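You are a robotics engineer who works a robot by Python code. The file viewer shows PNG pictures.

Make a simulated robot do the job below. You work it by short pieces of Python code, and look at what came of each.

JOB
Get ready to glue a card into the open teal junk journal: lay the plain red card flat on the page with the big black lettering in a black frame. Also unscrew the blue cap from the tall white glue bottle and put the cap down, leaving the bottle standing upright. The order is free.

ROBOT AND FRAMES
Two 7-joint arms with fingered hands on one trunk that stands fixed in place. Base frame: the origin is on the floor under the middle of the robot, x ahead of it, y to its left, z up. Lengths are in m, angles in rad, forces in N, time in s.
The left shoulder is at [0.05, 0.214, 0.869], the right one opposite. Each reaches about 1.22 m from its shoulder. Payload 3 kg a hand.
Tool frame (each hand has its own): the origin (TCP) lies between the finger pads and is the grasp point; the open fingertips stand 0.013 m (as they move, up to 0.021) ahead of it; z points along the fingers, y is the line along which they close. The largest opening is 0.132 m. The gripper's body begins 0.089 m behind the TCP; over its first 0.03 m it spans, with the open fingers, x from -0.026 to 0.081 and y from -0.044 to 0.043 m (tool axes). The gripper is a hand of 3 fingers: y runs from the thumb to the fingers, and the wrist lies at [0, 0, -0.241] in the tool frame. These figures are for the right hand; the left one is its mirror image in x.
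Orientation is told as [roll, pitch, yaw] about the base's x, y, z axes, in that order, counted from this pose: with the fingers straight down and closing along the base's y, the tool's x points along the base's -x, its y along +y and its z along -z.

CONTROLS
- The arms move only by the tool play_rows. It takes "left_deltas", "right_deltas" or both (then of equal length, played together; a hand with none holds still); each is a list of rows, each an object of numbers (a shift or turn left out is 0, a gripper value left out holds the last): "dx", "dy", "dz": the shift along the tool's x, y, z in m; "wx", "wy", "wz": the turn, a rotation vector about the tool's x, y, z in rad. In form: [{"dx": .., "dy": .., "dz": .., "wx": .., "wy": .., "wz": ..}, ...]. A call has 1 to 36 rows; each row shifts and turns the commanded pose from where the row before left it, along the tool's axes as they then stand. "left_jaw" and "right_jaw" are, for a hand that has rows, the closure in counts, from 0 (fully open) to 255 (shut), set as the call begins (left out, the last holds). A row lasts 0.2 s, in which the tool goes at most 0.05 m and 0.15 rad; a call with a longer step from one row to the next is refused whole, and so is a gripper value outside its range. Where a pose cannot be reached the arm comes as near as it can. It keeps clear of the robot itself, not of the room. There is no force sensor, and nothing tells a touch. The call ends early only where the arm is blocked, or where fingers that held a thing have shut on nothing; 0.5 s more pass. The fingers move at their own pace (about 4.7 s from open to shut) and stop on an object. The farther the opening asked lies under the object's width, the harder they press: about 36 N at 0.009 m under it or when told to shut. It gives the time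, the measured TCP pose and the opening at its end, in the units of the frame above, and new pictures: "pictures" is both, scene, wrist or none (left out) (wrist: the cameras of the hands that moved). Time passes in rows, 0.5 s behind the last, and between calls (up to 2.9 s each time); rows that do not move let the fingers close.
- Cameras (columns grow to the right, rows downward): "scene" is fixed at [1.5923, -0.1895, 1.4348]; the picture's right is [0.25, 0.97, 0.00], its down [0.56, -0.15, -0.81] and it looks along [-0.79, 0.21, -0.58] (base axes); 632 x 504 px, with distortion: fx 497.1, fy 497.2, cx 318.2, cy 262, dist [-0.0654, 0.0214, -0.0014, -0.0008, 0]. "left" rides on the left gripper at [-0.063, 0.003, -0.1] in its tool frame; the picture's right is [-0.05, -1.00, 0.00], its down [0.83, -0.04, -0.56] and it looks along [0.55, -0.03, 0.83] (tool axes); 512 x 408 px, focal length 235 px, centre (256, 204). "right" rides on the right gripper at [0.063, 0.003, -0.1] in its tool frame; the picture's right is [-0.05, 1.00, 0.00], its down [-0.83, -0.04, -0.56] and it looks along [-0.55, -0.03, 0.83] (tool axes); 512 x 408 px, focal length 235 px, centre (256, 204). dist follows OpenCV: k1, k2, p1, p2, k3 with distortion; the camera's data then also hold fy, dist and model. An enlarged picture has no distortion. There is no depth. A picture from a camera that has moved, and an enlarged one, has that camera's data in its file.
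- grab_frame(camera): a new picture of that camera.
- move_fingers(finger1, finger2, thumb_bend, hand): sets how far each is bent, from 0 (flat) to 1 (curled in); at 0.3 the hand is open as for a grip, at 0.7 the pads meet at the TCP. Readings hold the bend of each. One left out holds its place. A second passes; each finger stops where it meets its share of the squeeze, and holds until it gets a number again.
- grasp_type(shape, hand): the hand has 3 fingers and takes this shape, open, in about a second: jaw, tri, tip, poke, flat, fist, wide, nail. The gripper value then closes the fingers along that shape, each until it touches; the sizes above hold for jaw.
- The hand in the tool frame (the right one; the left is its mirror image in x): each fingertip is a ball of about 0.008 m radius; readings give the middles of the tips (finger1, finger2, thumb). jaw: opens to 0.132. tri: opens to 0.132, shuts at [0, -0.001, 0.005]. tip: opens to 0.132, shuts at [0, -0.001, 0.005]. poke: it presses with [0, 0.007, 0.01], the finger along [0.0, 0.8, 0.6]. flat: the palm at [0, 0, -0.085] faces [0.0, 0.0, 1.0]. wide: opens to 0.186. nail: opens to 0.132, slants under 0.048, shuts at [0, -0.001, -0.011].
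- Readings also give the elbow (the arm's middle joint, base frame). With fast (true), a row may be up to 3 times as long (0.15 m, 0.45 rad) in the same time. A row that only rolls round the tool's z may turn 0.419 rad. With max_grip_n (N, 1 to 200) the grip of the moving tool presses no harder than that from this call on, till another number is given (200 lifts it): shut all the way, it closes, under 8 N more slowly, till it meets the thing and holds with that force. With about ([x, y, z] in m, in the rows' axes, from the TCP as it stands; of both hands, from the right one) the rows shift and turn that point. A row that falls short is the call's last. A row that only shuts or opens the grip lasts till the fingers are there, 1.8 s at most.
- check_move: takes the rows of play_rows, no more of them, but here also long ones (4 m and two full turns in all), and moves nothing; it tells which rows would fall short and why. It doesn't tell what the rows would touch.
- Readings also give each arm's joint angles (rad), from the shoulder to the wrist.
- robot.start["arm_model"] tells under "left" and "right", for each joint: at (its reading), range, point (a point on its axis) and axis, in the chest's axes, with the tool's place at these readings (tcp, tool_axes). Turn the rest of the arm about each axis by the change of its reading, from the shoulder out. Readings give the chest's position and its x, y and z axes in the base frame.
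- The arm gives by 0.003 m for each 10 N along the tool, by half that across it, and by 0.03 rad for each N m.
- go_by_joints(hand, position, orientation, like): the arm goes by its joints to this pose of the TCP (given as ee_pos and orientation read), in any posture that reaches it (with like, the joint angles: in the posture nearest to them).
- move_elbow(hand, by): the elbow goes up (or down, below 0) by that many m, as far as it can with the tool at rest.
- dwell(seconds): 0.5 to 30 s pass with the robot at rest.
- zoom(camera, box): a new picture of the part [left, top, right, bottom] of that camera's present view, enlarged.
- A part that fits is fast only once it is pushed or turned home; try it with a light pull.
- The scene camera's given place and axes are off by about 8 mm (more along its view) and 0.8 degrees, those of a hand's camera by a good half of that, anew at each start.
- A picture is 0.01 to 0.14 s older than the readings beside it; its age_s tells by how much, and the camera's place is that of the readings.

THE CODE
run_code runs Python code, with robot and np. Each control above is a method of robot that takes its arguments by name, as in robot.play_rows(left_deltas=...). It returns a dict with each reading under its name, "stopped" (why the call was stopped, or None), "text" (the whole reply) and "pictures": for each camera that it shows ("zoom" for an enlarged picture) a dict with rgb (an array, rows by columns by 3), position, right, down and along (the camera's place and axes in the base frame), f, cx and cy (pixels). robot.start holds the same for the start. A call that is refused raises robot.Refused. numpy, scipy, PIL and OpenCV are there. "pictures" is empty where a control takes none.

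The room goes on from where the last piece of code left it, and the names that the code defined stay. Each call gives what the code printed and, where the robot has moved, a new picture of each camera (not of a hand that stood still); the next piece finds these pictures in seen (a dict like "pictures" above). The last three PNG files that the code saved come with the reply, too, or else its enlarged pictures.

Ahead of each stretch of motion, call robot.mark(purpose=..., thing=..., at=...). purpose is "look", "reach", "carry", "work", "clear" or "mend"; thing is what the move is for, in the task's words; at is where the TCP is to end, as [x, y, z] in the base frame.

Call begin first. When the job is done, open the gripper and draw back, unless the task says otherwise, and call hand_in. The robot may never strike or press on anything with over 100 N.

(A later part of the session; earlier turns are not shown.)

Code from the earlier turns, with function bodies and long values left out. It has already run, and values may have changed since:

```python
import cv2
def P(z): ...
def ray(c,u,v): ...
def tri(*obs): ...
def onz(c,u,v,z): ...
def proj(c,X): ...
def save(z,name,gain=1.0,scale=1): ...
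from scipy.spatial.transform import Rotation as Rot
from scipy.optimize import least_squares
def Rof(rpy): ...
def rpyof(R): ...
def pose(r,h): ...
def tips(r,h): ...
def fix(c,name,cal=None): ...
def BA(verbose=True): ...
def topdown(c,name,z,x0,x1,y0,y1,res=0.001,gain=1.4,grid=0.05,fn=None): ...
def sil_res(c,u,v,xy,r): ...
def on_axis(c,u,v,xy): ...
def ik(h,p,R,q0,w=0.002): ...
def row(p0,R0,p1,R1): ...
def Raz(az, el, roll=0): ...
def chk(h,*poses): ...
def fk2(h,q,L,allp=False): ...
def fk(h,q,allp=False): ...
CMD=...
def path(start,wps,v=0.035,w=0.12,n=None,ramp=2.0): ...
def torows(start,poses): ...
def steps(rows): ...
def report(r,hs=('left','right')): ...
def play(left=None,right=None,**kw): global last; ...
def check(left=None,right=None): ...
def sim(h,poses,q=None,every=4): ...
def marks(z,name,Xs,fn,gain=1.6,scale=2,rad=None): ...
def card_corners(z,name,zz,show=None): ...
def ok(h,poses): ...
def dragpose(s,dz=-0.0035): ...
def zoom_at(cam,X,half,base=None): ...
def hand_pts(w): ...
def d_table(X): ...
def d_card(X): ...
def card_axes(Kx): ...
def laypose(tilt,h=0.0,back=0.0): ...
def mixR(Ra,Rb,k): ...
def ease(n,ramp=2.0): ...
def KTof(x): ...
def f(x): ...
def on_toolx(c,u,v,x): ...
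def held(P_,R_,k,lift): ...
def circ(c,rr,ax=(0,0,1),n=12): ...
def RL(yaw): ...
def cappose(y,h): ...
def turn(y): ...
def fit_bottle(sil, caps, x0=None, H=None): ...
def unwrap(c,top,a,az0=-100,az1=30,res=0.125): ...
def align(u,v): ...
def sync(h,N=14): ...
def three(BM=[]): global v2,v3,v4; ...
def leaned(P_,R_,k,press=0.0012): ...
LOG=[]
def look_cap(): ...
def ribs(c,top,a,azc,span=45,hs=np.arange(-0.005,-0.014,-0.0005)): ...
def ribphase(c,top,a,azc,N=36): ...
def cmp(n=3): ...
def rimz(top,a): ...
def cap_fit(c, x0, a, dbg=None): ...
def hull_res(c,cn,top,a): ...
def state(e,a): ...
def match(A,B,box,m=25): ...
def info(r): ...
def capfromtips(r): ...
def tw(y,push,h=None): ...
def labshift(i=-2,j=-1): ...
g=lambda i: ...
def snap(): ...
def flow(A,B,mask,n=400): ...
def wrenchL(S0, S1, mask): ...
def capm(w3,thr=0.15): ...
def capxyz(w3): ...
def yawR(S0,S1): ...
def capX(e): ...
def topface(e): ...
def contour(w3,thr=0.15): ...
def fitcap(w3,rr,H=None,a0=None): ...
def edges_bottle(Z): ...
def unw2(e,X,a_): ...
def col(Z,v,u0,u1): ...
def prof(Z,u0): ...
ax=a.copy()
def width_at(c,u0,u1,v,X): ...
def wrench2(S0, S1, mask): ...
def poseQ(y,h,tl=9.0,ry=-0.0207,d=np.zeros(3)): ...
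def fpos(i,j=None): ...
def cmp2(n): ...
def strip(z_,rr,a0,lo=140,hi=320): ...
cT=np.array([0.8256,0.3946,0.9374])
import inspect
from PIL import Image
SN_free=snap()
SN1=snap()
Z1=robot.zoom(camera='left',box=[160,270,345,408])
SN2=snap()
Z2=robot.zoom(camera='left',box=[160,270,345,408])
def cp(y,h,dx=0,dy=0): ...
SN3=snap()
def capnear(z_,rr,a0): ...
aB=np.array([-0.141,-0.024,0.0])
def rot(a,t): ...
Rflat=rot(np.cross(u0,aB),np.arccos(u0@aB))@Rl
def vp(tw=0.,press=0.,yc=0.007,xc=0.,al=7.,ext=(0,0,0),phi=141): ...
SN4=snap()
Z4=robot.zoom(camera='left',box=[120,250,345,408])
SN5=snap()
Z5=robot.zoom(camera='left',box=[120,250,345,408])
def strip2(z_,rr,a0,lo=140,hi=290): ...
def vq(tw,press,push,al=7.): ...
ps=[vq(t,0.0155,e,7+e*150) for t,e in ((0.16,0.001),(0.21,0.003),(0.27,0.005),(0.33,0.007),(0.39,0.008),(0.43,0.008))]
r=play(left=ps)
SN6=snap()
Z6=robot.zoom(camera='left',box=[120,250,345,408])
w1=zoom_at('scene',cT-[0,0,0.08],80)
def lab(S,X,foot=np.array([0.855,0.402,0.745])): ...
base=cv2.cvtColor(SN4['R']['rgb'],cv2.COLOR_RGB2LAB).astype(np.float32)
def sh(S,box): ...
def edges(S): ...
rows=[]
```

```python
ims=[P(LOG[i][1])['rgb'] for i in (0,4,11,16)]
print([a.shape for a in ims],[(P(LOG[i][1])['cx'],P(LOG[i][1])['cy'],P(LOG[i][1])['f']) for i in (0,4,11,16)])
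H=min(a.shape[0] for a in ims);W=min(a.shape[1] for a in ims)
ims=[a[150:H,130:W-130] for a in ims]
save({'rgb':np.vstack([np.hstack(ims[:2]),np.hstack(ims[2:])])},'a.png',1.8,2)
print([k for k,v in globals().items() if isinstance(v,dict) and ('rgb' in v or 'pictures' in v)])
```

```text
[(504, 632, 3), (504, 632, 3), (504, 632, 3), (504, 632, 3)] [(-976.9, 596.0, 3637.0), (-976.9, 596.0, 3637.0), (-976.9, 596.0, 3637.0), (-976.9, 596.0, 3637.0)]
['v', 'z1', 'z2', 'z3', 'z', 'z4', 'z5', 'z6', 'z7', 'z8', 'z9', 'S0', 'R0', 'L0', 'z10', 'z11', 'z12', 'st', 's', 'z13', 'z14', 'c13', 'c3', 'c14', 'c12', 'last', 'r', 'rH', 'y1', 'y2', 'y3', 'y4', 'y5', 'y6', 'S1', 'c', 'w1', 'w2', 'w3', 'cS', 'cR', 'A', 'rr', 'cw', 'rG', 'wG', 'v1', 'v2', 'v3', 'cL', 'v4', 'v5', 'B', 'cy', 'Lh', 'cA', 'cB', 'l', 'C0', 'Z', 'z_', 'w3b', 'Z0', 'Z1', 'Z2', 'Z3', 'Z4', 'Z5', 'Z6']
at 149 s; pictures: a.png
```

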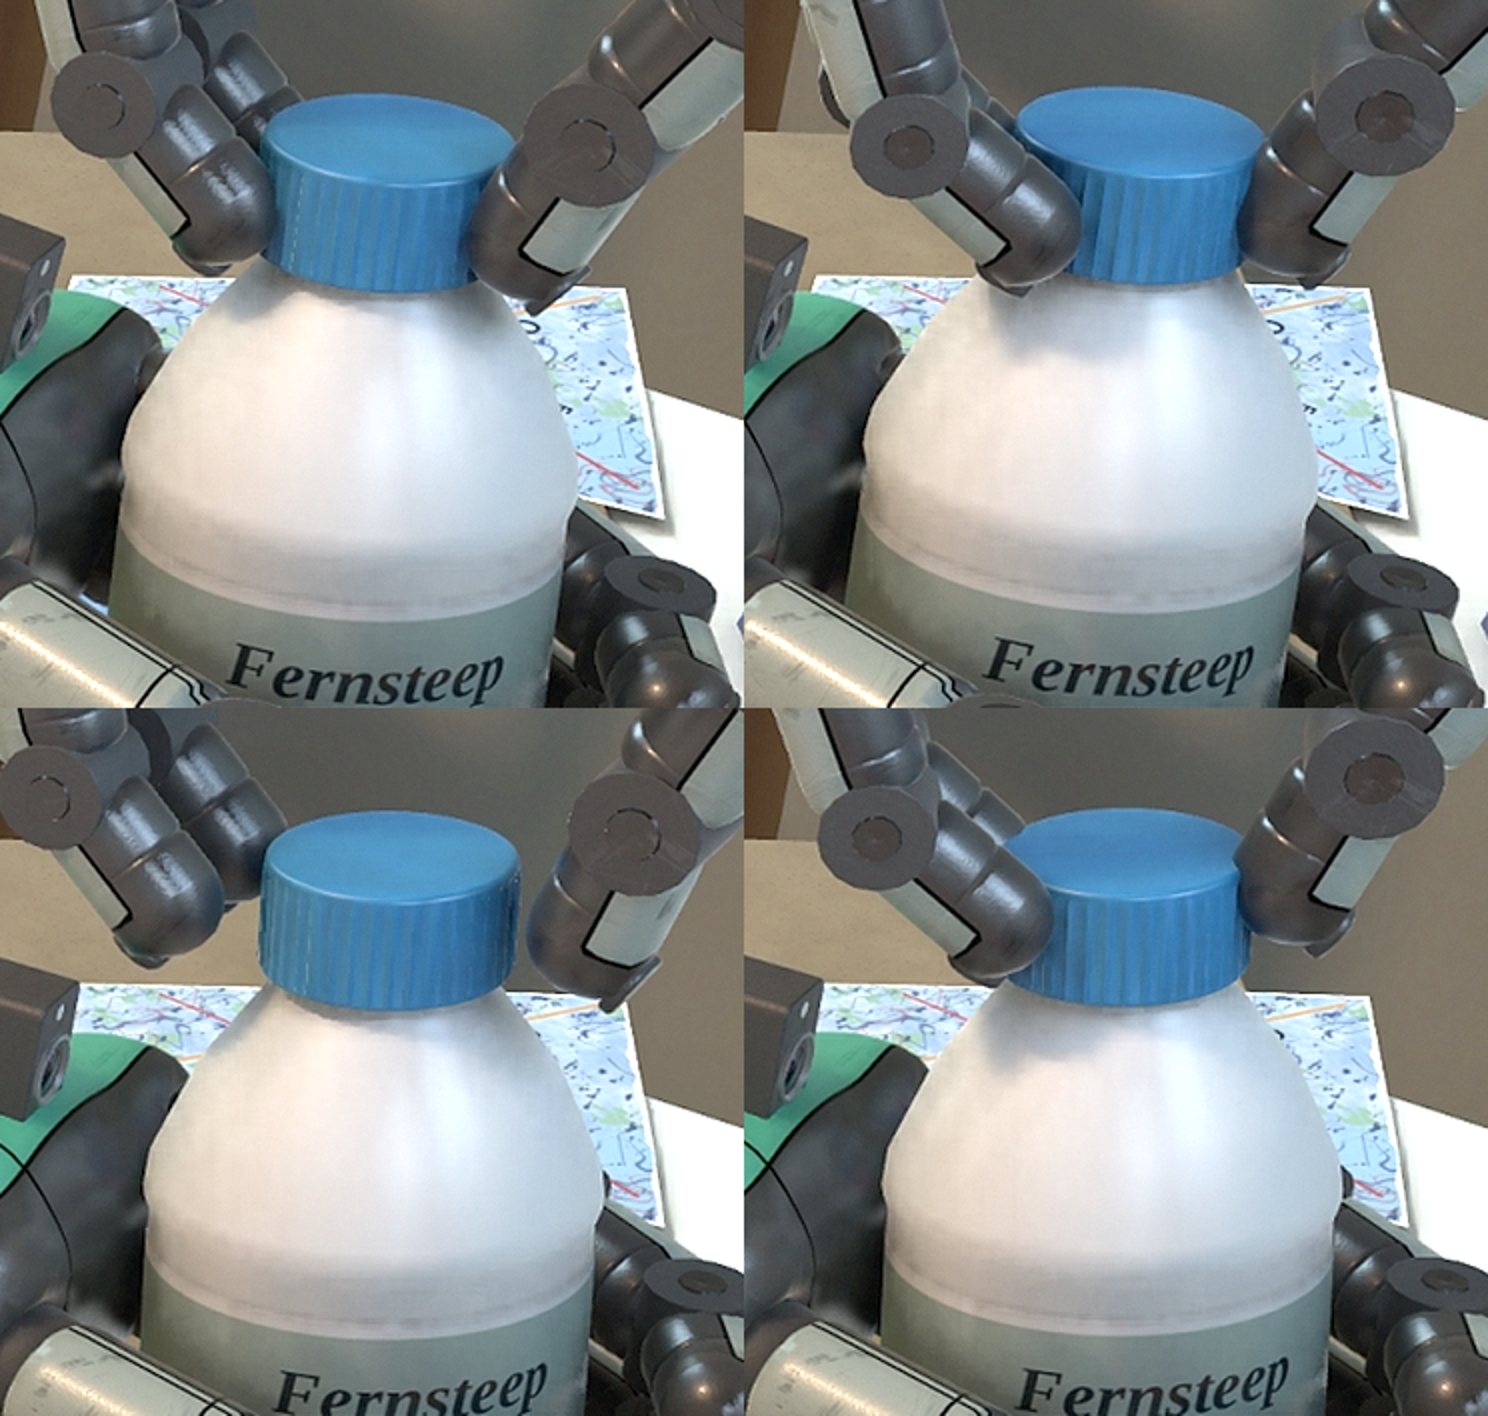

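```python
ps=[vq(t,p_,e,7+e*150) for t,p_,e in ((0.45,0.016,0.009),(0.48,0.0165,0.010),(0.51,0.017,0.011),(0.54,0.0172,0.012),(0.57,0.0172,0.012),(0.60,0.0172,0.012))]
print(check(left=ps))
r=play(left=ps)
if r['stopped']: CMD.update({h:sync(h,10) for h in ('left','right')})
info(r);report(r,['right'])
SN7=snap()
Z7=robot.zoom(camera='left',box=[120,250,345,408])
Image.fromarray(np.vstack([strip2(Z,S['r'],a,160,310) for Z,S,a in ((Z5,SN5,aB),(Z6,SN6,aB),(Z7,SN7,aB))])).save('a.png')
print(sh(SN7,(170,135,330,232)),edges(SN7))
w1=zoom_at('scene',cT-[0,0,0.08],80);marks(w1,'scene',[],'b.png',1.6)
```

```text
[(6, np.float64(0.0012), np.float64(0.03))]
every row is in reach
left fingertips at the last pose, as now bent (base frame): [[0.92, 0.371, 0.867], [0.927, 0.394, 0.871], [0.737, 0.449, 0.824]]
None
t 151.1 stopped None
left pos [0.8378 0.4137 0.8486] err mm [ 3.4 -3.3 15.2] rot err [ 0.004  0.026 -0.026] w 0.1849 bend [0.03, 0.04, 0.0]
  tips [[-0.0119, 0.1009, -0.0128], [0.0122, 0.1007, -0.012], [-0.0004, -0.1019, -0.0162]] q [-0.246, 0.384, 0.335, 0.106, -0.234, 0.403, -0.714] elbow [0.5343, 0.3075, 1.188]
TCP over cap -0.0901 axial N 49.0 err tool [  0.5   7.6 -14. ] twist Nm 0.91 tilt [ 0.022 -0.011  0.028]
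t 151.1 stopped None
right pos [0.8744 0.4348 0.8571] err mm [-3.6  4.2 -0.4] rot err [-0.016 -0.016  0.006] w 0.0139 bend [0.74, 0.73, 0.66]
  tips [[0.0118, 0.002, 0.0006], [-0.0118, 0.0037, 0.0004], [0.0, -0.0083, -0.0009]] q [-0.283, 0.586, -0.262, 0.068, 0.279, -0.166, -1.979] elbow [0.4917, 0.0898, 0.9395]
147.8 cap top tool mm [ -0.2   6.4 -92.8] world [0.8253 0.3992 0.9395] res 0.54
azc 218.50214390807741
149.5 cap top tool mm [  1.4   6.7 -91.2] world [0.8221 0.4025 0.9392] res 1.53
azc 234.6234459374092
151.1 cap top tool mm [ -0.7   7.5 -92. ] world [0.8206 0.4037 0.9388] res 2.85
azc 244.1571119695484
(-5.8, 2.6, 0.98) [53, 377, 61, 374]
at 151 s; pictures: scene, left, a.png, b.png
```

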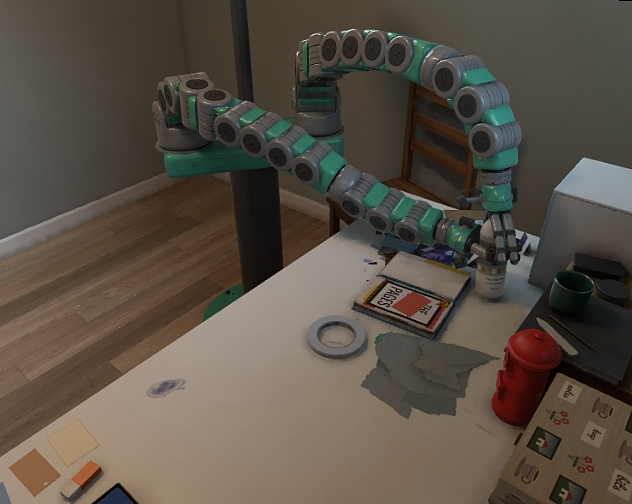

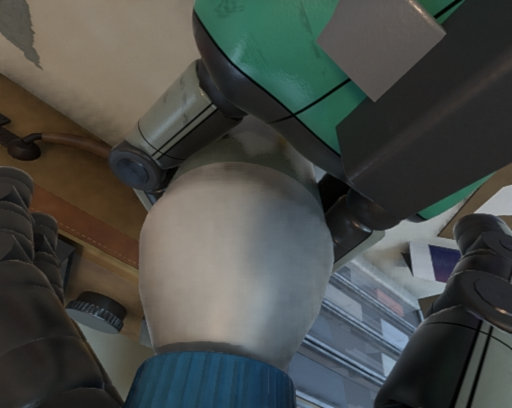

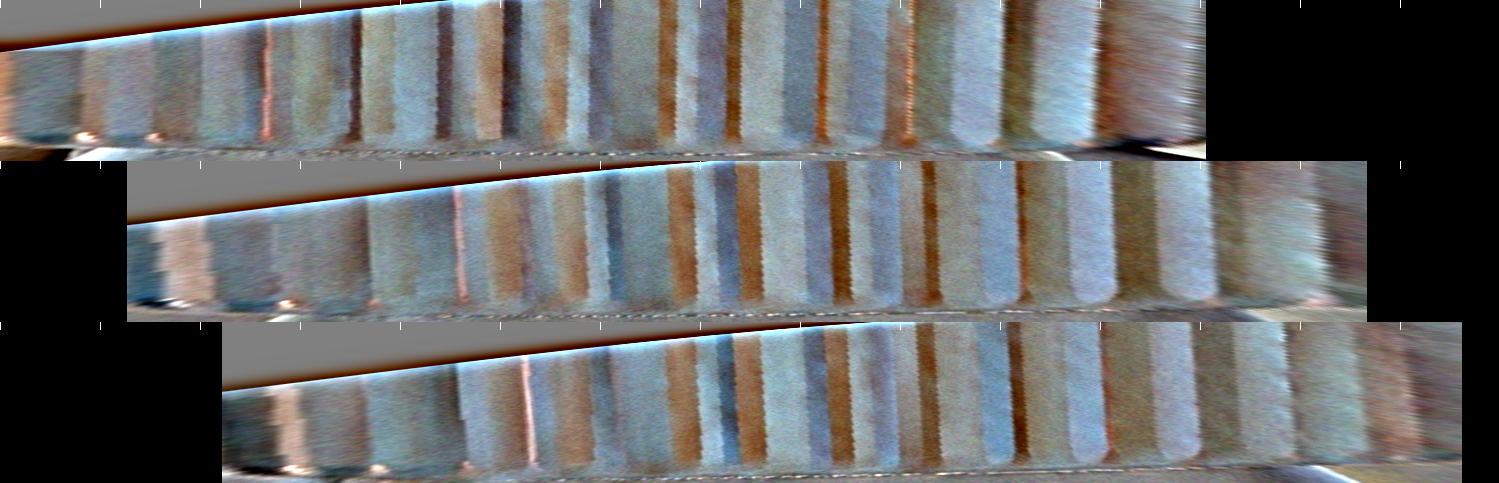

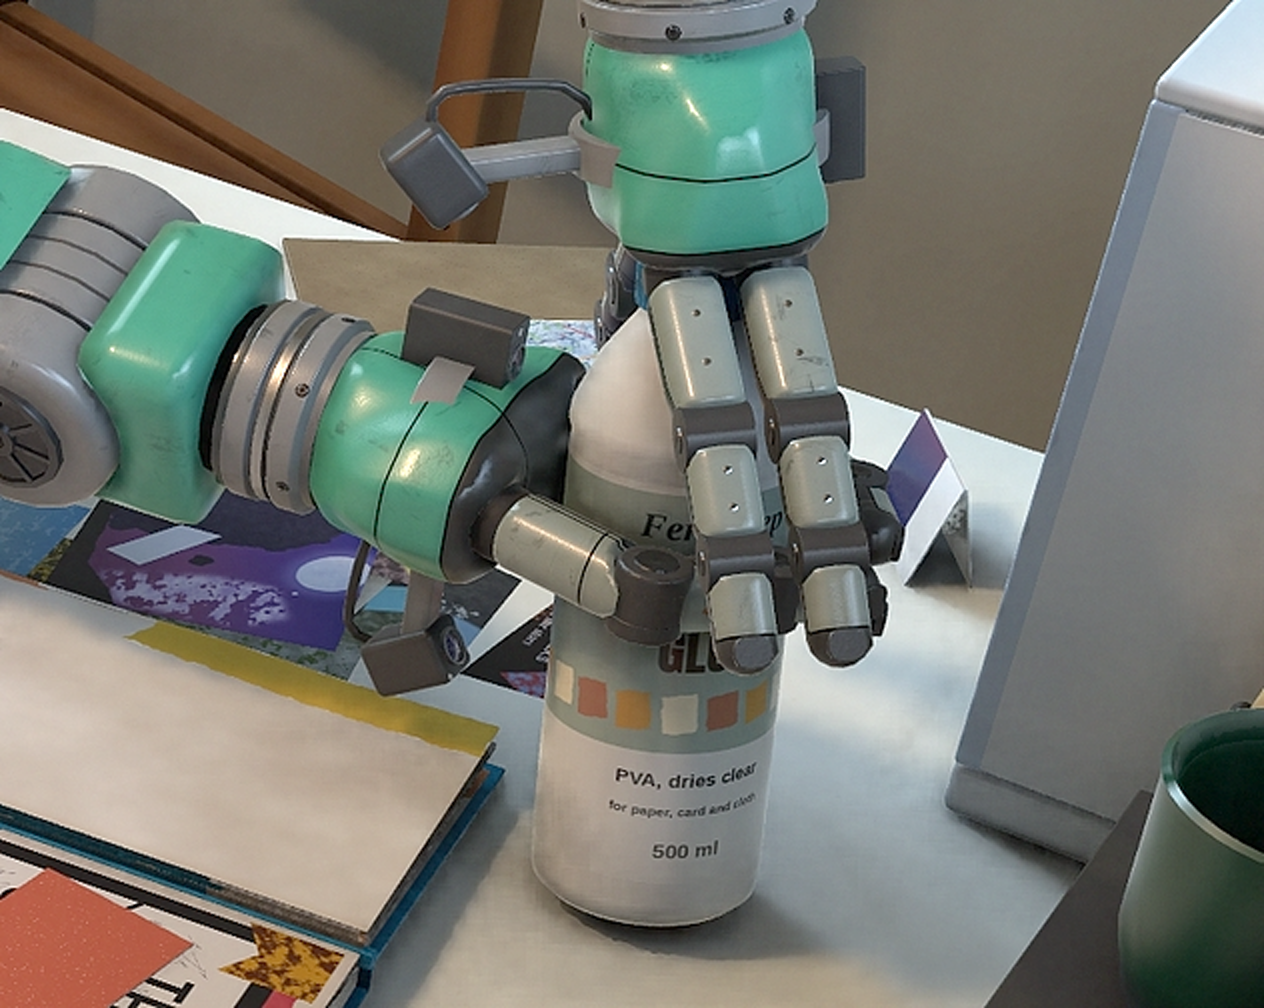

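```python
ps=[vq(t,p_,e,7+e*150) for t,p_,e in ((0.575,0.017,0.012),(0.53,0.0168,0.0115),(0.47,0.0166,0.011),(0.41,0.0165,0.0105),(0.37,0.0165,0.010))]
print(check(left=ps))
r=play(left=ps)
if r['stopped']: CMD.update({h:sync(h,10) for h in ('left','right')})
info(r);report(r,['right'])
SN8=snap()
Z8=robot.zoom(camera='left',box=[120,250,345,408])
Image.fromarray(np.vstack([strip2(Z,S['r'],a,160,310) for Z,S,a in ((Z6,SN6,aB),(Z7,SN7,aB),(Z8,SN8,aB))])).save('a.png')
print(sh(SN8,(170,135,330,232)),edges(SN8))
w1=zoom_at('scene',cT-[0,0,0.08],80);marks(w1,'scene',[],'b.png',1.6)
```

```text
[(5, np.float64(0.0013), np.float64(0.06))]
every row is in reach
left fingertips at the last pose, as now bent (base frame): [[0.912, 0.351, 0.866], [0.924, 0.372, 0.87], [0.751, 0.47, 0.827]]
None
t 152.5 stopped None
left pos [0.8386 0.4118 0.8498] err mm [-0.4 -4.5 15.2] rot err [0.008 0.025 0.009] w 0.1849 bend [0.0, 0.06, 0.0]
  tips [[-0.0122, 0.1054, -0.0152], [0.0119, 0.0988, -0.0116], [-0.0004, -0.1019, -0.0162]] q [-0.187, 0.386, 0.302, 0.112, -0.188, 0.403, -0.916] elbow [0.5363, 0.3166, 1.1895]
TCP over cap -0.089 axial N 51.0 err tool [ -1.3   5.  -15. ] twist Nm -0.22 tilt [ 0.027 -0.004 -0.005]
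t 152.5 stopped None
right pos [0.875  0.4346 0.8581] err mm [-3.   4.   0.6] rot err [-0.018 -0.013 -0.015] w 0.0139 bend [0.73, 0.74, 0.66]
  tips [[0.0118, 0.0021, 0.0012], [-0.0123, 0.003, -0.0014], [0.0, -0.0083, -0.0009]] q [-0.318, 0.579, -0.243, 0.077, 0.316, -0.171, -1.993] elbow [0.4903, 0.0968, 0.9452]
149.5 cap top tool mm [  1.4   6.7 -91.2] world [0.8221 0.4025 0.9392] res 1.53
azc 234.6234459374092
151.1 cap top tool mm [ -0.7   7.5 -92. ] world [0.8206 0.4037 0.9388] res 2.85
azc 244.1571119695484
152.5 cap top tool mm [  2.9   7.9 -91.4] world [0.8227 0.4054 0.94  ] res 2.13
azc 233.62078774602202
(-4.2, 4.8, 0.99) [50, 377, 58, 374]
at 152 s; pictures: scene, right, left, a.png, b.png
```

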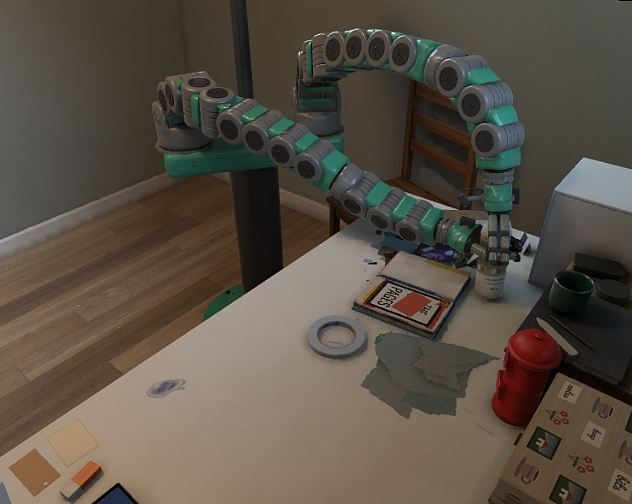

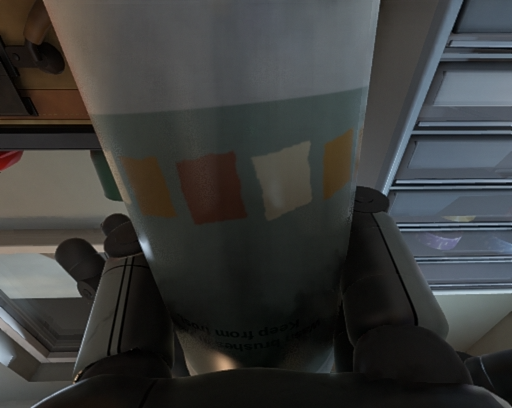

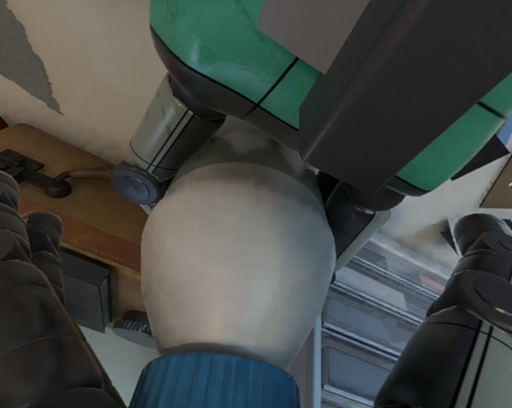

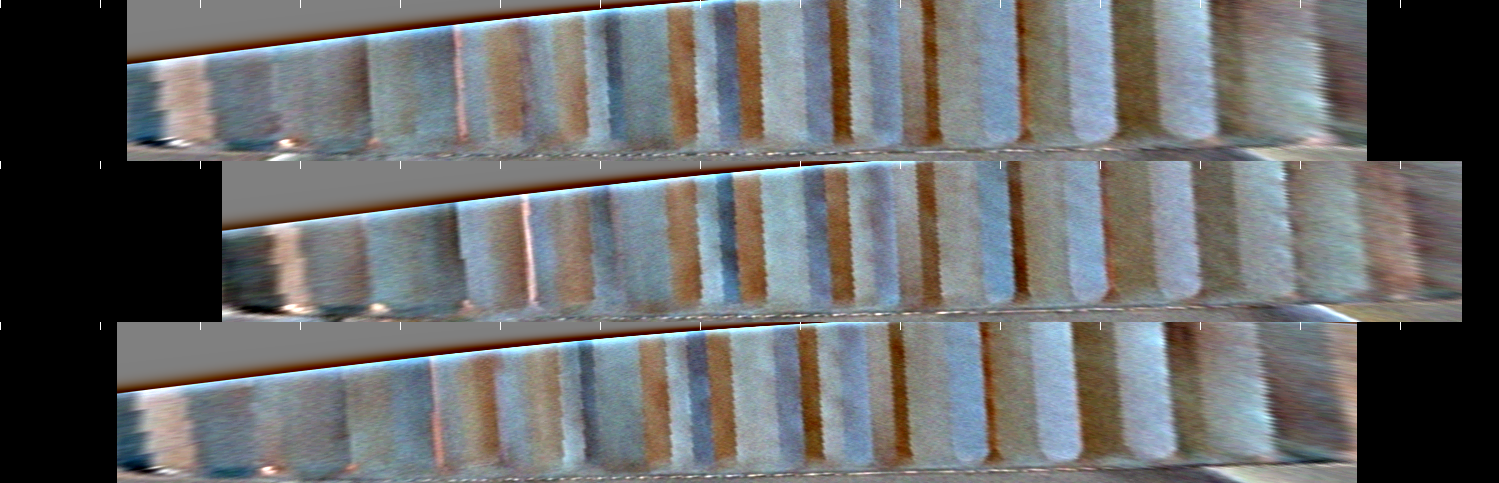

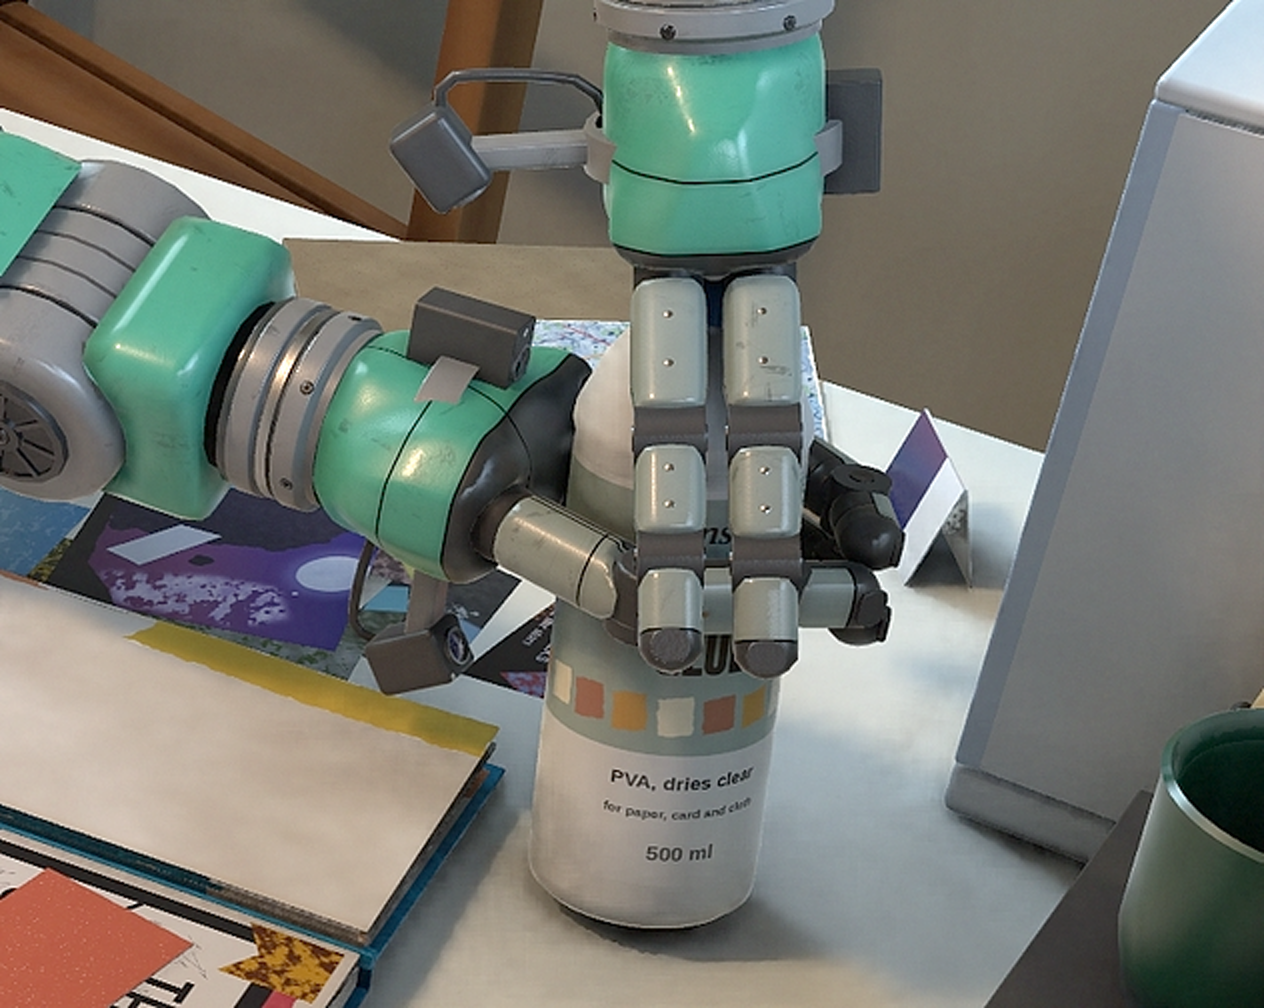

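```python
def capfit(z_,rr,a0):
    c=fix(z_,'left');p,R=pose(rr,'left');cn=contour(z_)
    def f(x):
        X=p+(x-100)*0.001;h=0.0172;Q=np.array(circ(X-0.0002*a0,0.0160,a0,120)+circ(X-0.0012*a0,0.0168,a0,120)+circ(X-0.002*a0,0.017,a0,120)+circ(X-(h-0.0005)*a0,0.017,a0,120)+circ(X-h*a0,0.0168,a0,120))
        hl=cv2.convexHull(proj(c,Q).T.astype(np.float32));return np.array([cv2.pointPolygonTest(hl,(float(u),float(v)),True) for u,v in cn])
    s=least_squares(f,100+(cT+0.003*ax-p)*1000,loss='soft_l1',f_scale=1,diff_step=1e-4);s=least_squares(f,s.x,loss='cauchy',f_scale=0.5,diff_step=1e-4);X=p+(s.x-100)*0.001
    return R.T@(X-p),R.T@a0,np.median(np.abs(s.fun))
CF=[]
for e in LOG:
    r=e[0]
    try: X,a,res=capfit(e[2],r,ax)
    except Exception as ex: print(ex);continue
    CF.append((r['time_s'],X,a))
    t=np.array(r['left_fingertips'])-X;hh=t@a;rad=np.linalg.norm(t-hh[:,None]*a,axis=1)
    print(r['time_s'],'cap',(X*1000).round(1),'res %.2f'%res,'radial',(rad*1000).round(1),'above top',(hh*1000).round(1),'w',r['left_gripper_width'])
```

```text
73.1 cap [-0.5  1.9 -7.1] res 0.87 radial [23.8 21.4 20.8] above top [-11.4 -12.2 -12.1] w 0.0259
74.7 cap [-1.1  2.5 -8.5] res 0.70 radial [23.1 21.3 22.8] above top [-12.6 -13.7 -11.8] w 0.0255
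75.4 cap [-1.4  1.8 -6.6] res 0.71 radial [23.5 21.9 22.3] above top [-10.7 -11.8  -9.8] w 0.0255
75.9 cap [-5.1  2.8 -8.3] res 1.02 radial [21.3 22.1 23.8] above top [-12.5 -12.  -11.6] w 0.0245
76.4 cap [-5.4  2.8 -8.4] res 0.99 radial [21.2 22.  23.8] above top [-12.6 -12.8 -11.7] w 0.0245
82.7 cap [-0.5 -0.8 11.3] res 2.81 radial [18.5 19.7 15.3] above top [7.  6.5 8. ] w 0.0166
84.8 cap [0.3 1.5 8.1] res 0.59 radial [22.5 22.1 21.3] above top [3.  2.4 4.8] w 0.0241
86.1 cap [-0.5  2.   5. ] res 0.62 radial [21.7 21.2 21. ] above top [-0.2 -1.   2.8] w 0.0254
87.0 cap [-0.4  0.4  4.1] res 0.46 radial [26.2 22.5 17.7] above top [-2.8 -1.6  3.3] w 0.0267
88.4 cap [ 1.9  1.8 15.7] res 0.64 radial [20.7 19.5 21.2] above top [11.   9.5 12.8] w 0.018
90.2 cap [ 0.3 -0.3  8.3] res 0.38 radial [25.4 24.2 19.2] above top [-0.   0.4  5.1] w 0.0179
92.0 cap [-1.4 -0.7 -3.4] res 0.33 radial [30.  31.1 28.4] above top [-9.4 -9.2 -6.4] w 0.0397
93.8 cap [-0.3  5.3 -1.9] res 0.73 radial [21.3 20.9 22.5] above top [-11.6 -12.3  -8.4] w 0.0273
94.8 cap [ 3.3 -0.5 -2.3] res 0.82 radial [23.5 22.  21.9] above top [-11.6 -12.8  -7.9] w 0.0265
95.5 cap [ 2.6  2.3 -2. ] res 1.08 radial [23.  22.8 20.4] above top [-12.1 -11.9  -5. ] w 0.0253
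96.5 cap [ 4.   3.9 -3. ] res 0.93 radial [22.1 20.3 23.1] above top [-11.9 -11.8  -8.4] w 0.0252
100.1 cap [-2.   1.2 -2.4] res 0.45 radial [22.9 21.5 21.7] above top [-7.8 -8.  -5.2] w 0.0256
101.0 cap [ 6.9  2.  -2. ] res 1.07 radial [22.  20.7 23.1] above top [-6.1 -8.2 -4.7] w 0.0235
102.5 cap [ 1.  -1.1 -0.1] res 0.45 radial [32.6 30.8 27.5] above top [-7.8 -5.4 -3.5] w 0.0392
103.9 cap [ 0.7 -4.8 13.1] res 0.53 radial [33.  33.7 19.8] above top [ 6.2  6.9 10.7] w 0.0342
105.6 cap [ 2.2 -5.3  9.1] res 0.62 radial [30.4 29.4 14.2] above top [1.7 2.  7.1] w 0.0279
107.5 cap [ 2.4 -3.8 -6.8] res 0.85 radial [27.1 25.7 21.7] above top [-16.2 -16.3  -8.2] w 0.0286
108.6 cap [ 1.6 -0.1  4.4] res 0.65 radial [25.3 25.  21.9] above top [-3.  -3.5  2.3] w 0.027
109.7 cap [ 1.8 -0.8  5. ] res 0.58 radial [24.4 25.2 21.1] above top [-1.7 -2.   2.8] w 0.0264
110.6 cap [3.  0.5 2.8] res 0.71 radial [23.9 22.8 22.7] above top [-3.9 -4.   0.8] w 0.0265
111.5 cap [ 4.9 -0.2 -5. ] res 0.78 radial [24.9 22.2 23.7] above top [-10.7 -11.7  -6.8] w 0.0279
112.2 cap [ 5.  -0.  -5.2] res 0.80 radial [24.8 22.  23.4] above top [-10.9 -11.9  -7.5] w 0.0271
113.7 cap [ 3.6 -1.5 -5.3] res 0.99 radial [23.3 23.8 20.4] above top [-11.2 -12.   -6.1] w 0.027
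115.2 cap [ 3.6 -1.2 -5.6] res 0.74 radial [23.  23.5 20.7] above top [-11.4 -12.3  -6.4] w 0.027
116.7 cap [ 3.7 -1.2 -5.6] res 0.79 radial [23.  23.5 20.7] above top [-11.4 -12.3  -6.4] w 0.027
118.6 cap [-0.9 -2.4  5.8] res 0.44 radial [25.5 28.5 20.4] above top [1.6 1.5 3.4] w 0.0323
119.7 cap [-1.2 -2.8  5.8] res 0.46 radial [25.2 24.8 20.2] above top [0.5 1.1 2.4] w 0.0257
124.6 cap [-1.8 -2.   4. ] res 0.54 radial [24.2 23.6 20.2] above top [-1.3 -0.   0.9] w 0.0268
126.6 cap [-1.8 -2.1  4.2] res 0.58 radial [23.7 23.5 20.2] above top [-0.2 -0.8  1. ] w 0.0259
127.5 cap [-2.7 -2.4  4.2] res 0.60 radial [24.3 25.4 21.4] above top [ 0.  -1.3 -0.6] w 0.027
130.5 cap [-2.5 -2.1  4.3] res 0.59 radial [24.3 25.1 21.6] above top [-1.  -1.3 -0.5] w 0.0253
131.6 cap [-1.3 -0.3  8.7] res 0.60 radial [23.5 23.8 23.3] above top [4.  2.6 3.7] w 0.0259
132.3 cap [-2.1 -1.   9.5] res 0.66 radial [23.3 25.1 19.6] above top [4.6 4.1 6. ] w 0.0236
134.1 cap [ 1.7 -3.2 -9.9] res 0.92 radial [23.5 22.7 21.8] above top [-15.  -17.1 -13.1] w 0.0228
at 152 s; pictures: none, as the robot has not moved
```

```python
import linecache,re
fn=inspect.getsourcefile(capfit) or capfit.__code__.co_filename
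print(fn, info.__code__.co_filename, strip.__code__.co_filename)
pat=re.sub(r'\d+',r'\\d+',re.escape(capfit.__code__.co_filename))
keys=[k for k in linecache.cache if re.fullmatch(pat,k)]
print(len(keys))
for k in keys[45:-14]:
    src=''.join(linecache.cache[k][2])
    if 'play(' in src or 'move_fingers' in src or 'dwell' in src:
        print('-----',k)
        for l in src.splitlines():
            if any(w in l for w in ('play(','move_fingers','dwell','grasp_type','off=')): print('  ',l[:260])
```

```text
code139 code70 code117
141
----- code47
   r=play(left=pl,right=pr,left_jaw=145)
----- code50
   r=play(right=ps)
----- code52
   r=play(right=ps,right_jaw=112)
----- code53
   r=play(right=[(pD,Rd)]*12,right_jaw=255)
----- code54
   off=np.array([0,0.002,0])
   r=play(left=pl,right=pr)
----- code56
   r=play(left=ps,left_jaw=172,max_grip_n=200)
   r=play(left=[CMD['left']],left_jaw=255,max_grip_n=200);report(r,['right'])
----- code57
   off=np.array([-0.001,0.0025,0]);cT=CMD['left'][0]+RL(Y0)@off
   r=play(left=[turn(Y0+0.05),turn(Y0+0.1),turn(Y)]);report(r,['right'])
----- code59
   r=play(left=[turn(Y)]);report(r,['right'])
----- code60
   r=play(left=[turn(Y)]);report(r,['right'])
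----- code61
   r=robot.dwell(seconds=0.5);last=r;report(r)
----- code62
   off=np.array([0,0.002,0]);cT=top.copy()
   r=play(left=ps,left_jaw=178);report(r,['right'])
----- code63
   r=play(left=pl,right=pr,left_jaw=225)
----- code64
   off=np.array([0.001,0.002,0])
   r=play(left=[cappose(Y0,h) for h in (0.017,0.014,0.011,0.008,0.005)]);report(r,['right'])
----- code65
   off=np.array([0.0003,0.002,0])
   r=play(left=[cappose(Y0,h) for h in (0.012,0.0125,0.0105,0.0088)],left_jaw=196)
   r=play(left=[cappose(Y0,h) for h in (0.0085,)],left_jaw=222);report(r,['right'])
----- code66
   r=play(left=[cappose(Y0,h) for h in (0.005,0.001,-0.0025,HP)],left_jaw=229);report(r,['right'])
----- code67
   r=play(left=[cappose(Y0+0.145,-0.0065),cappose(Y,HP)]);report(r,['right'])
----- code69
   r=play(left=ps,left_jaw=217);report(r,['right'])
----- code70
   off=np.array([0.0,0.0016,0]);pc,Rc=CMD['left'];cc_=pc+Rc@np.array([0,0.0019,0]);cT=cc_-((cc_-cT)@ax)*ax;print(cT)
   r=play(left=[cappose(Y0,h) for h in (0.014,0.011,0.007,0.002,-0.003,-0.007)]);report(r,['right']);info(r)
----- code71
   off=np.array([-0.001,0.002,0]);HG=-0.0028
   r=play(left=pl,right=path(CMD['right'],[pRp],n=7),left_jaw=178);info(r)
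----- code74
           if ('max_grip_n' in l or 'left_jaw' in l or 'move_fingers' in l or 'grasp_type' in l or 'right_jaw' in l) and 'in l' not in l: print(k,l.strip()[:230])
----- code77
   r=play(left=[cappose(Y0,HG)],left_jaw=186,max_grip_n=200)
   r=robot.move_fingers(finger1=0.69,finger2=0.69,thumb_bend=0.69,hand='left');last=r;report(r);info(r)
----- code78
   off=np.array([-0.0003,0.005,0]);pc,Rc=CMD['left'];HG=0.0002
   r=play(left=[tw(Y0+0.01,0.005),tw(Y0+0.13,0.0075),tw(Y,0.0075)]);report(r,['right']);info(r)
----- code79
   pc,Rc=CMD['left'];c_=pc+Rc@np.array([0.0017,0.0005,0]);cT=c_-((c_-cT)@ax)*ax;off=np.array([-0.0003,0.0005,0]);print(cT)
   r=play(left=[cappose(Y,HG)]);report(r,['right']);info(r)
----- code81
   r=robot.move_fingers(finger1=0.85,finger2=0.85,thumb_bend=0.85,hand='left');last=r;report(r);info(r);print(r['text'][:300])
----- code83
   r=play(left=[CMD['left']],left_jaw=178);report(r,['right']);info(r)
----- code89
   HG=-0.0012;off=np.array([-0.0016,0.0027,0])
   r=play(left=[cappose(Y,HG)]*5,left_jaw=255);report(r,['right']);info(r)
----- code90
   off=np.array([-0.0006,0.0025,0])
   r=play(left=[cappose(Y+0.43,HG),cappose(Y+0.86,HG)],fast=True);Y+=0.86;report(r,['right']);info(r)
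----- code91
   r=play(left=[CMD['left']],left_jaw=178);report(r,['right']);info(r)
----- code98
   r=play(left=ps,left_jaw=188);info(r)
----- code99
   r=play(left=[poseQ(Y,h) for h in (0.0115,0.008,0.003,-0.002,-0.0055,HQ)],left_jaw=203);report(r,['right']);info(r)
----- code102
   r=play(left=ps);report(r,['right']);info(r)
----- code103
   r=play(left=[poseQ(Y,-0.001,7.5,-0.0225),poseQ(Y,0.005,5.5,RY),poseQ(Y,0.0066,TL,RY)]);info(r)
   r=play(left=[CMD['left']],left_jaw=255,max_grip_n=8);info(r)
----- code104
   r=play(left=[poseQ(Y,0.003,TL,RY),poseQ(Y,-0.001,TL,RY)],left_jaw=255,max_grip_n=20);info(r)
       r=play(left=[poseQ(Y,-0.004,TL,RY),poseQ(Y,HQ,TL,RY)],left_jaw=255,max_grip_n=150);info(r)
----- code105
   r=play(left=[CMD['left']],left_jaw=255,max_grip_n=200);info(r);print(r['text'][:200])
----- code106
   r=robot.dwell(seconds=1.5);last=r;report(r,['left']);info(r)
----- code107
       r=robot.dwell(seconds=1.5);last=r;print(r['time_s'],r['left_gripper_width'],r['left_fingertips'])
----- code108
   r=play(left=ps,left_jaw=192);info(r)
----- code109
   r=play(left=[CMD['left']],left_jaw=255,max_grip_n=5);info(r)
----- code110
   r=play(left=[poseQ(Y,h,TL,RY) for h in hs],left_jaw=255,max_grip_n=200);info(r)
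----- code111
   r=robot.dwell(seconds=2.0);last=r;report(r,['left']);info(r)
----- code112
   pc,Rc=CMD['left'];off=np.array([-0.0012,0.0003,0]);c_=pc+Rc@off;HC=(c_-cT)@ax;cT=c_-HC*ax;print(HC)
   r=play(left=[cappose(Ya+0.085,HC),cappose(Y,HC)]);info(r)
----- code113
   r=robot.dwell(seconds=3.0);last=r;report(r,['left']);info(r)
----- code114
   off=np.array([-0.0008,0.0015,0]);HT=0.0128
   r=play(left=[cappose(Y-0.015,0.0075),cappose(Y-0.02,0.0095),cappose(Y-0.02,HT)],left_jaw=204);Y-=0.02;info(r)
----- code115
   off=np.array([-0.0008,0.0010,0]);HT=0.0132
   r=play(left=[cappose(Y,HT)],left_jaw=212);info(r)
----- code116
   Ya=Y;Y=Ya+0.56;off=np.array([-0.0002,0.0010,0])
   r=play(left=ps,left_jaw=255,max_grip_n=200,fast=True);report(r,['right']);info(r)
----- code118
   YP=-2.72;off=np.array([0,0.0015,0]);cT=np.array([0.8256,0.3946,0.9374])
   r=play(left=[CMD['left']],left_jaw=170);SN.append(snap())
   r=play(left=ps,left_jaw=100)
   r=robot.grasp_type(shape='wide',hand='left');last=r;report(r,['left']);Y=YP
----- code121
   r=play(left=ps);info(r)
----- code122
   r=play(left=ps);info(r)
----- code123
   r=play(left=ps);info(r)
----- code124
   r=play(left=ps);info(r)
at 152 s; pictures: none, as the robot has not moved
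```

```python
S=SN_free;pr,Rr=pose(S['r'],'right')
cR_=fix(S['R'],'right');e=edges(S)
sil=[(cR_,e[0]+1,20.5),(cR_,e[1]+1,20.5),(cR_,e[2]+1,40.5),(cR_,e[3]+1,40.5)]
X,a=fit_bottle(sil,[(fix(Z1,'left'),*proj(fix(Z1,'left'),np.array([0.8245,0.3954,0.9401]))),(fix(S['S1'],'scene'),*proj(fix(S['S1'],'scene'),np.array([0.8245,0.3954,0.9401])))],x0=[0.8245,0.3954,0.9401,-0.15,-0.03])
Xt=Rr.T@(X-pr);at=Rr.T@a
for x in (-0.012,0,0.012): print('axis at x',x,((Xt+at*(x-Xt[0])/at[0])*1000).round(1))
def onplane(c,u,v,x):
    o,d=ray(c,u,v);o=Rr.T@(o-pr);d=Rr.T@d;return ((o+d*(x-o[0])/d[0])*1000).round(1)
cL_=fix(S['L'],'left')
print('thumb hub1',onplane(cL_,167,231,-0.011),'finger hub1',onplane(cL_,349,234,-0.022))
save({'rgb':S['L']['rgb'][110:300,130:390]},'a.png',2.2,4)
save(S['S2'],'b.png',1.8,2)
print(S['r']['right_fingertips'])
```

```text
top [0.8245 0.3954 0.9401] axis [-0.1559 -0.041   0.9869] tilt 9.28 foot [0.8551 0.4034 0.7461] res [ 0.  0. -0. -0.  0. -0.  0. -0. -0.  0.]
axis at x -0.012 [-12.   -1.2 -51.1]
axis at x 0 [  0.   -1.4 -49.6]
axis at x 0.012 [ 12.   -1.6 -48.1]
thumb hub1 [-11.  -46.5 -45.4] finger hub1 [-22.   39.8 -41. ]
[[0.0118, 0.002, 0.0006], [-0.0117, 0.0014, -0.0014], [-0.0002, -0.0089, -0.0008]]
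at 152 s; pictures: a.png, b.png
```

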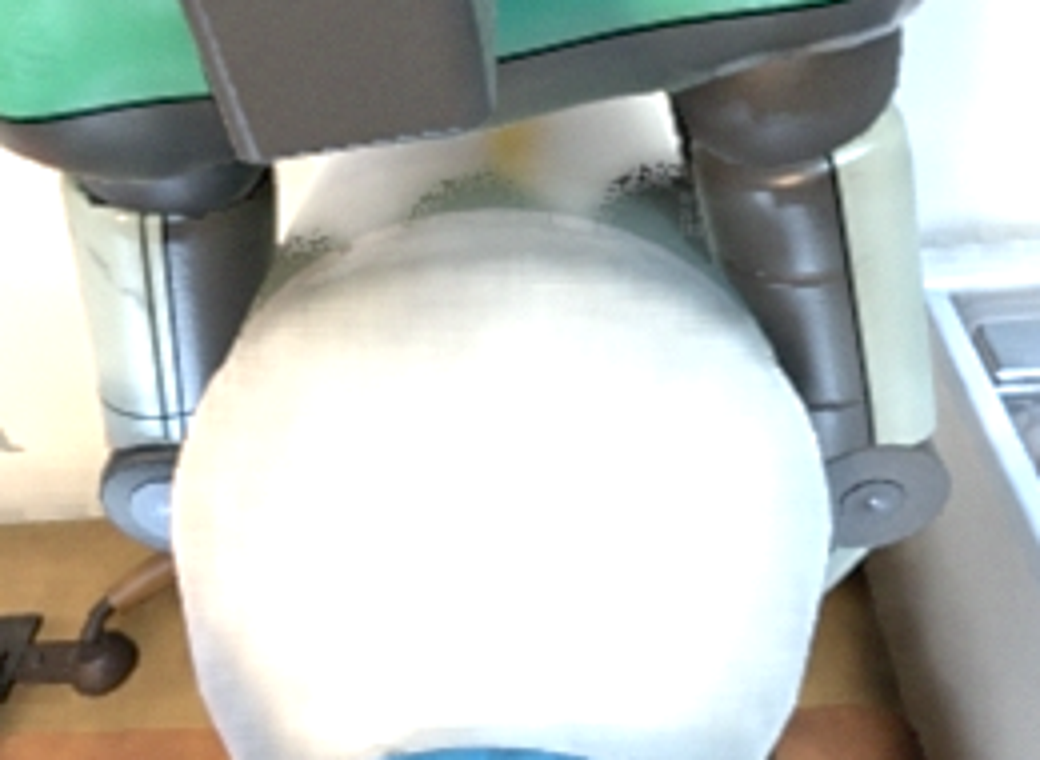

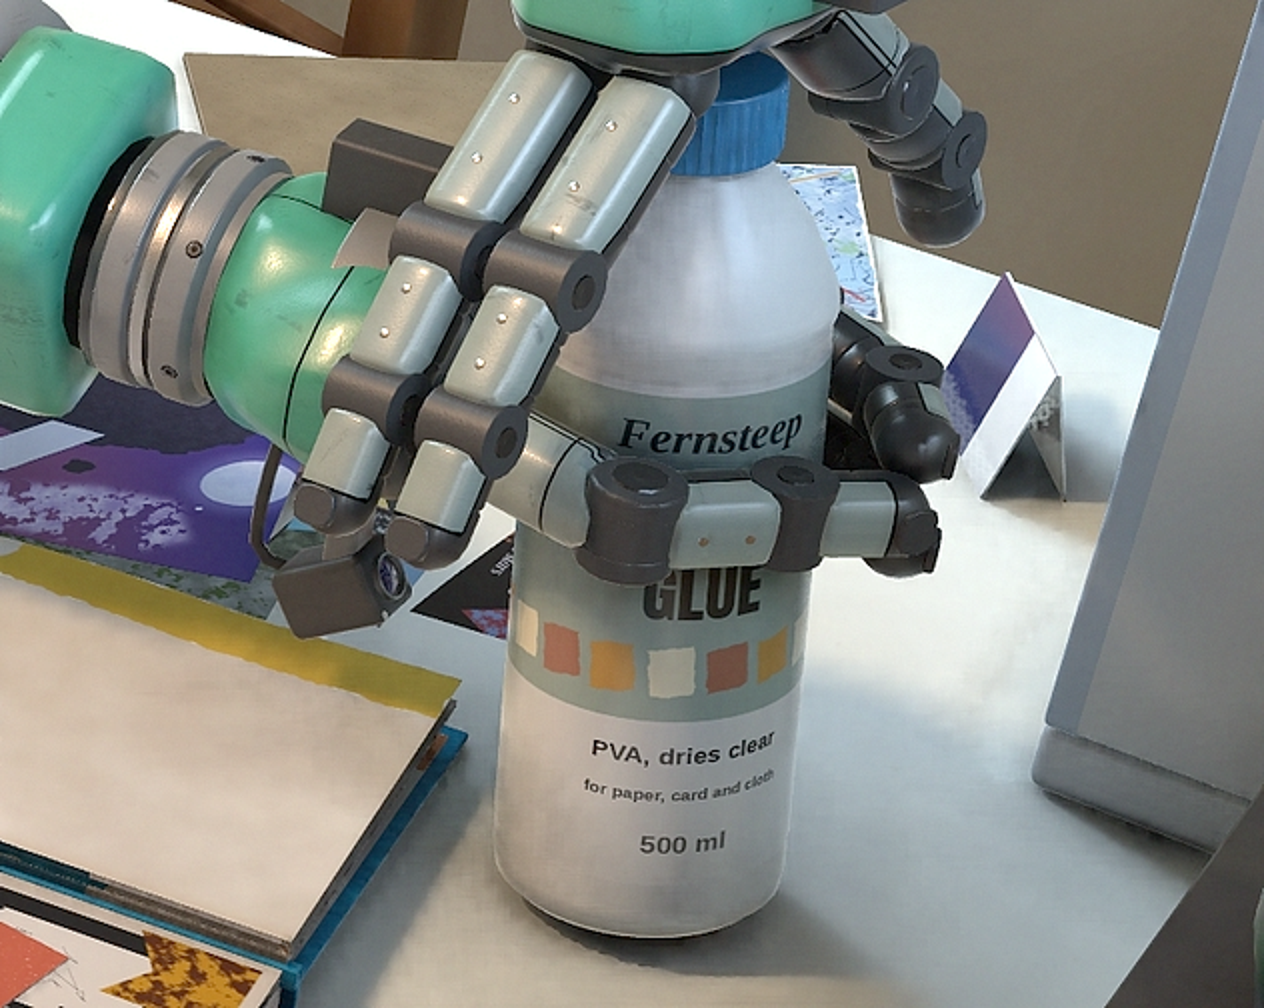

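```python
foot=np.array([0.8551,0.4034,0.7455])
def capnear2(z_,rr):
    X=np.array([0.824,0.40,0.94])
    import io,contextlib
    for i in range(3):
        a=X-foot;a/=np.linalg.norm(a)
        with contextlib.redirect_stdout(io.StringIO()): X=capnear(z_,rr,a)
    return X,a
ST=[]
for Z,S in ((Z1,SN1),(Z2,SN2),(Z4,SN4),(Z5,SN5),(Z6,SN6),(Z7,SN7),(Z8,SN8)):
    X,a=capnear2(Z,S['r']);p,R=pose(S['r'],'left');at=R.T@a
    print(S['r']['time_s'],(R.T@(X-p)*1000).round(1),'axis in tool',at.round(3),'rimA z',round((R.T@(X-p))[2]*1000-17*np.hypot(*at[:2]),1),'a',a.round(3));ST.append((S,X,a))
def wr(S,h,zc,kl,mode):
    p,R=pose(S['r'],h);pc,Rc=S['cmd'][h];o=np.array([0,0,zc])
    e=Rc.T@((p+R@o)-(pc+Rc@o)) if mode==0 else Rc.T@(p-pc)
    F=Rc@(e/np.array([kl,kl,0.0003]));M=Rot.from_matrix(R@Rc.T).as_rotvec()/0.03
    return p+R@o,-F,-M   # on the bottle
def bal(x,mode,show=False):
    res=[]
    for S,X,a in ST:
        d=np.array([0,0,-1.]);d-=a*(a@d);q=foot+0.029*d/np.linalg.norm(d);M=np.zeros(3);Ft=np.zeros(3);o=[]
        for h in ('left','right'):
            c,F,m=wr(S,h,x[0],x[1],mode);M+=m+np.cross(c-q,F);Ft+=F;o+=[F.round(0),round((m+np.cross(c-X,F))@a,2)]
        M+=x[2:5];res+=list(M*np.array([1,1,3]))
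        if show: print(S['r']['time_s'],*o,'foot',Ft.round(0),'M',M.round(2))
    return np.array(res)
for mode in (0,1):
    s=least_squares(bal,[-0.05,0.0002,0,0,0],x_scale=[0.01,0.00005,1,1,1],args=(mode,));print(mode,s.x,s.x[1],s.fun.std());bal(s.x,mode,True)
```

```text
140.8 [ -0.6  -0.1 -92.1] axis in tool [-0.008  0.009 -1.   ] rimA z -92.3 a [-0.156 -0.041  0.987]
142.8 [ -0.8  -1.1 -94.7] axis in tool [ 0.006  0.007 -1.   ] rimA z -94.8 a [-0.146 -0.032  0.989]
145.6 [  0.    6.9 -88.6] axis in tool [ 0.065  0.095 -0.993] rimA z -90.5 a [-0.149 -0.033  0.988]
147.8 [ -0.3   6.3 -92.9] axis in tool [ 0.065  0.074 -0.995] rimA z -94.6 a [-0.152 -0.021  0.988]
149.5 [  1.1   6.4 -91.3] axis in tool [ 0.087  0.058 -0.995] rimA z -93.1 a [-0.17  -0.005  0.985]
151.1 [ -0.2   7.  -91.8] axis in tool [ 0.102  0.051 -0.993] rimA z -93.7 a [-0.177  0.004  0.984]
152.5 [  3.2   7.4 -91.2] axis in tool [ 0.106  0.049 -0.993] rimA z -93.2 a [-0.165  0.012  0.986]
0 [-0.0194  0.0005  0.1862 -0.5061 -0.1482] 0.0005415328940084729 0.41617873166012465
140.8 [  1.   1. -13.] 0.06 [-3. -0. -2.] 0.04 foot [ -1.   1. -15.] M [ 0.12 -0.67 -0.03]
142.8 [  1.  -0. -47.] 0.48 [-5. -3. -3.] -0.39 foot [ -4.  -3. -50.] M [ 0.4  -0.31 -0.08]
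145.6 [ 1.  2. -4.] 0.08 [ 0. -1. -2.] 0.01 foot [ 1.  1. -6.] M [-0.03 -0.34 -0.05]
147.8 [  3.   4. -42.] 0.51 [-2. -4. -0.] -0.24 foot [  1.  -0. -42.] M [-0.07 -0.18  0.09]
149.5 [  3.  10. -46.] 0.84 [ 4. -6. -1.] -0.58 foot [  7.   4. -47.] M [-0.48  0.54  0.12]
151.1 [ -1.   7. -48.] 0.96 [ 7. -7.  1.] -0.6 foot [  5.   0. -47.] M [0.12 0.04 0.22]
152.5 [  6.  10. -49.] -0.25 [ 6. -8. -1.] 0.12 foot [ 12.   2. -51.] M [-0.07  0.93 -0.27]
1 [-0.0154  0.0005  0.1551 -0.5933 -0.131 ] 0.0005487531917279472 0.42145194513293305
140.8 [  1.   1. -13.] 0.06 [-3. -0. -2.] 0.05 foot [ -1.   1. -15.] M [ 0.1  -0.76 -0.  ]
142.8 [  1.  -0. -47.] 0.48 [-5. -3. -3.] -0.4 foot [ -4.  -3. -50.] M [ 0.4  -0.34 -0.07]
145.6 [ 1.  2. -4.] 0.08 [ 0. -1. -1.] 0.01 foot [ 1.  1. -6.] M [-0.04 -0.42 -0.04]
147.8 [  3.   4. -42.] 0.51 [-2. -4. -0.] -0.25 foot [  2.  -0. -42.] M [-0.05 -0.17  0.09]
149.5 [  4.  10. -46.] 0.84 [ 4. -7. -1.] -0.61 foot [  8.   4. -47.] M [-0.44  0.6   0.1 ]
151.1 [ -0.   8. -48.] 0.96 [ 7. -7.  1.] -0.64 foot [  7.   0. -47.] M [0.11 0.14 0.19]
152.5 [  7.   9. -49.] -0.25 [ 5. -7. -1.] 0.1 foot [ 12.   2. -50.] M [-0.08  0.95 -0.27]
at 152 s; pictures: none, as the robot has not moved
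```

```python
cS_=fix(robot.grab_frame(camera='scene')['pictures']['scene'],'scene')
def tri2(*obs):
    A=np.zeros((3,3));b=np.zeros(3)
    for c,u,v in obs:
        o,d=ray(c,u,v);d=d/np.linalg.norm(d);M=np.eye(3)-np.outer(d,d);A+=M;b+=M@o
    return np.linalg.solve(A,b)
try:
    cl0=fix(l['pictures']['left'],'left');print('tray corner',tri2((cl0,226,263),(cS_,545,289)))
except Exception as ex: print(ex)
for z_ in (0.80,0.84,0.88): print(z_,onz(cS_,545,289,z_),onz(cS_,516,332,z_))
ps=[vq(t,p_,e,8.5) for t,p_,e in ((0.40,0.0165,0.010),(0.46,0.0167,0.010),(0.52,0.017,0.0095),(0.57,0.018,0.009),(0.61,0.0187,0.0085),(0.65,0.0192,0.008),(0.69,0.0194,0.008),(0.73,0.0194,0.008),(0.76,0.0194,0.008))]
print(check(left=ps))
```

```text
string indices must be integers, not 'str'
0.8 [0.9375 0.4777 0.8   ] [1.0367 0.3425 0.8   ]
0.84 [0.9791 0.436  0.84  ] [1.0721 0.3092 0.84  ]
0.88 [1.0208 0.3944 0.88  ] [1.1075 0.276  0.88  ]
[(9, np.float64(0.0013), np.float64(0.06))]
every row is in reach
left fingertips at the last pose, as now bent (base frame): [[0.929, 0.381, 0.87], [0.928, 0.406, 0.868], [0.733, 0.429, 0.821]]
None
at 152 s; pictures: scene
```

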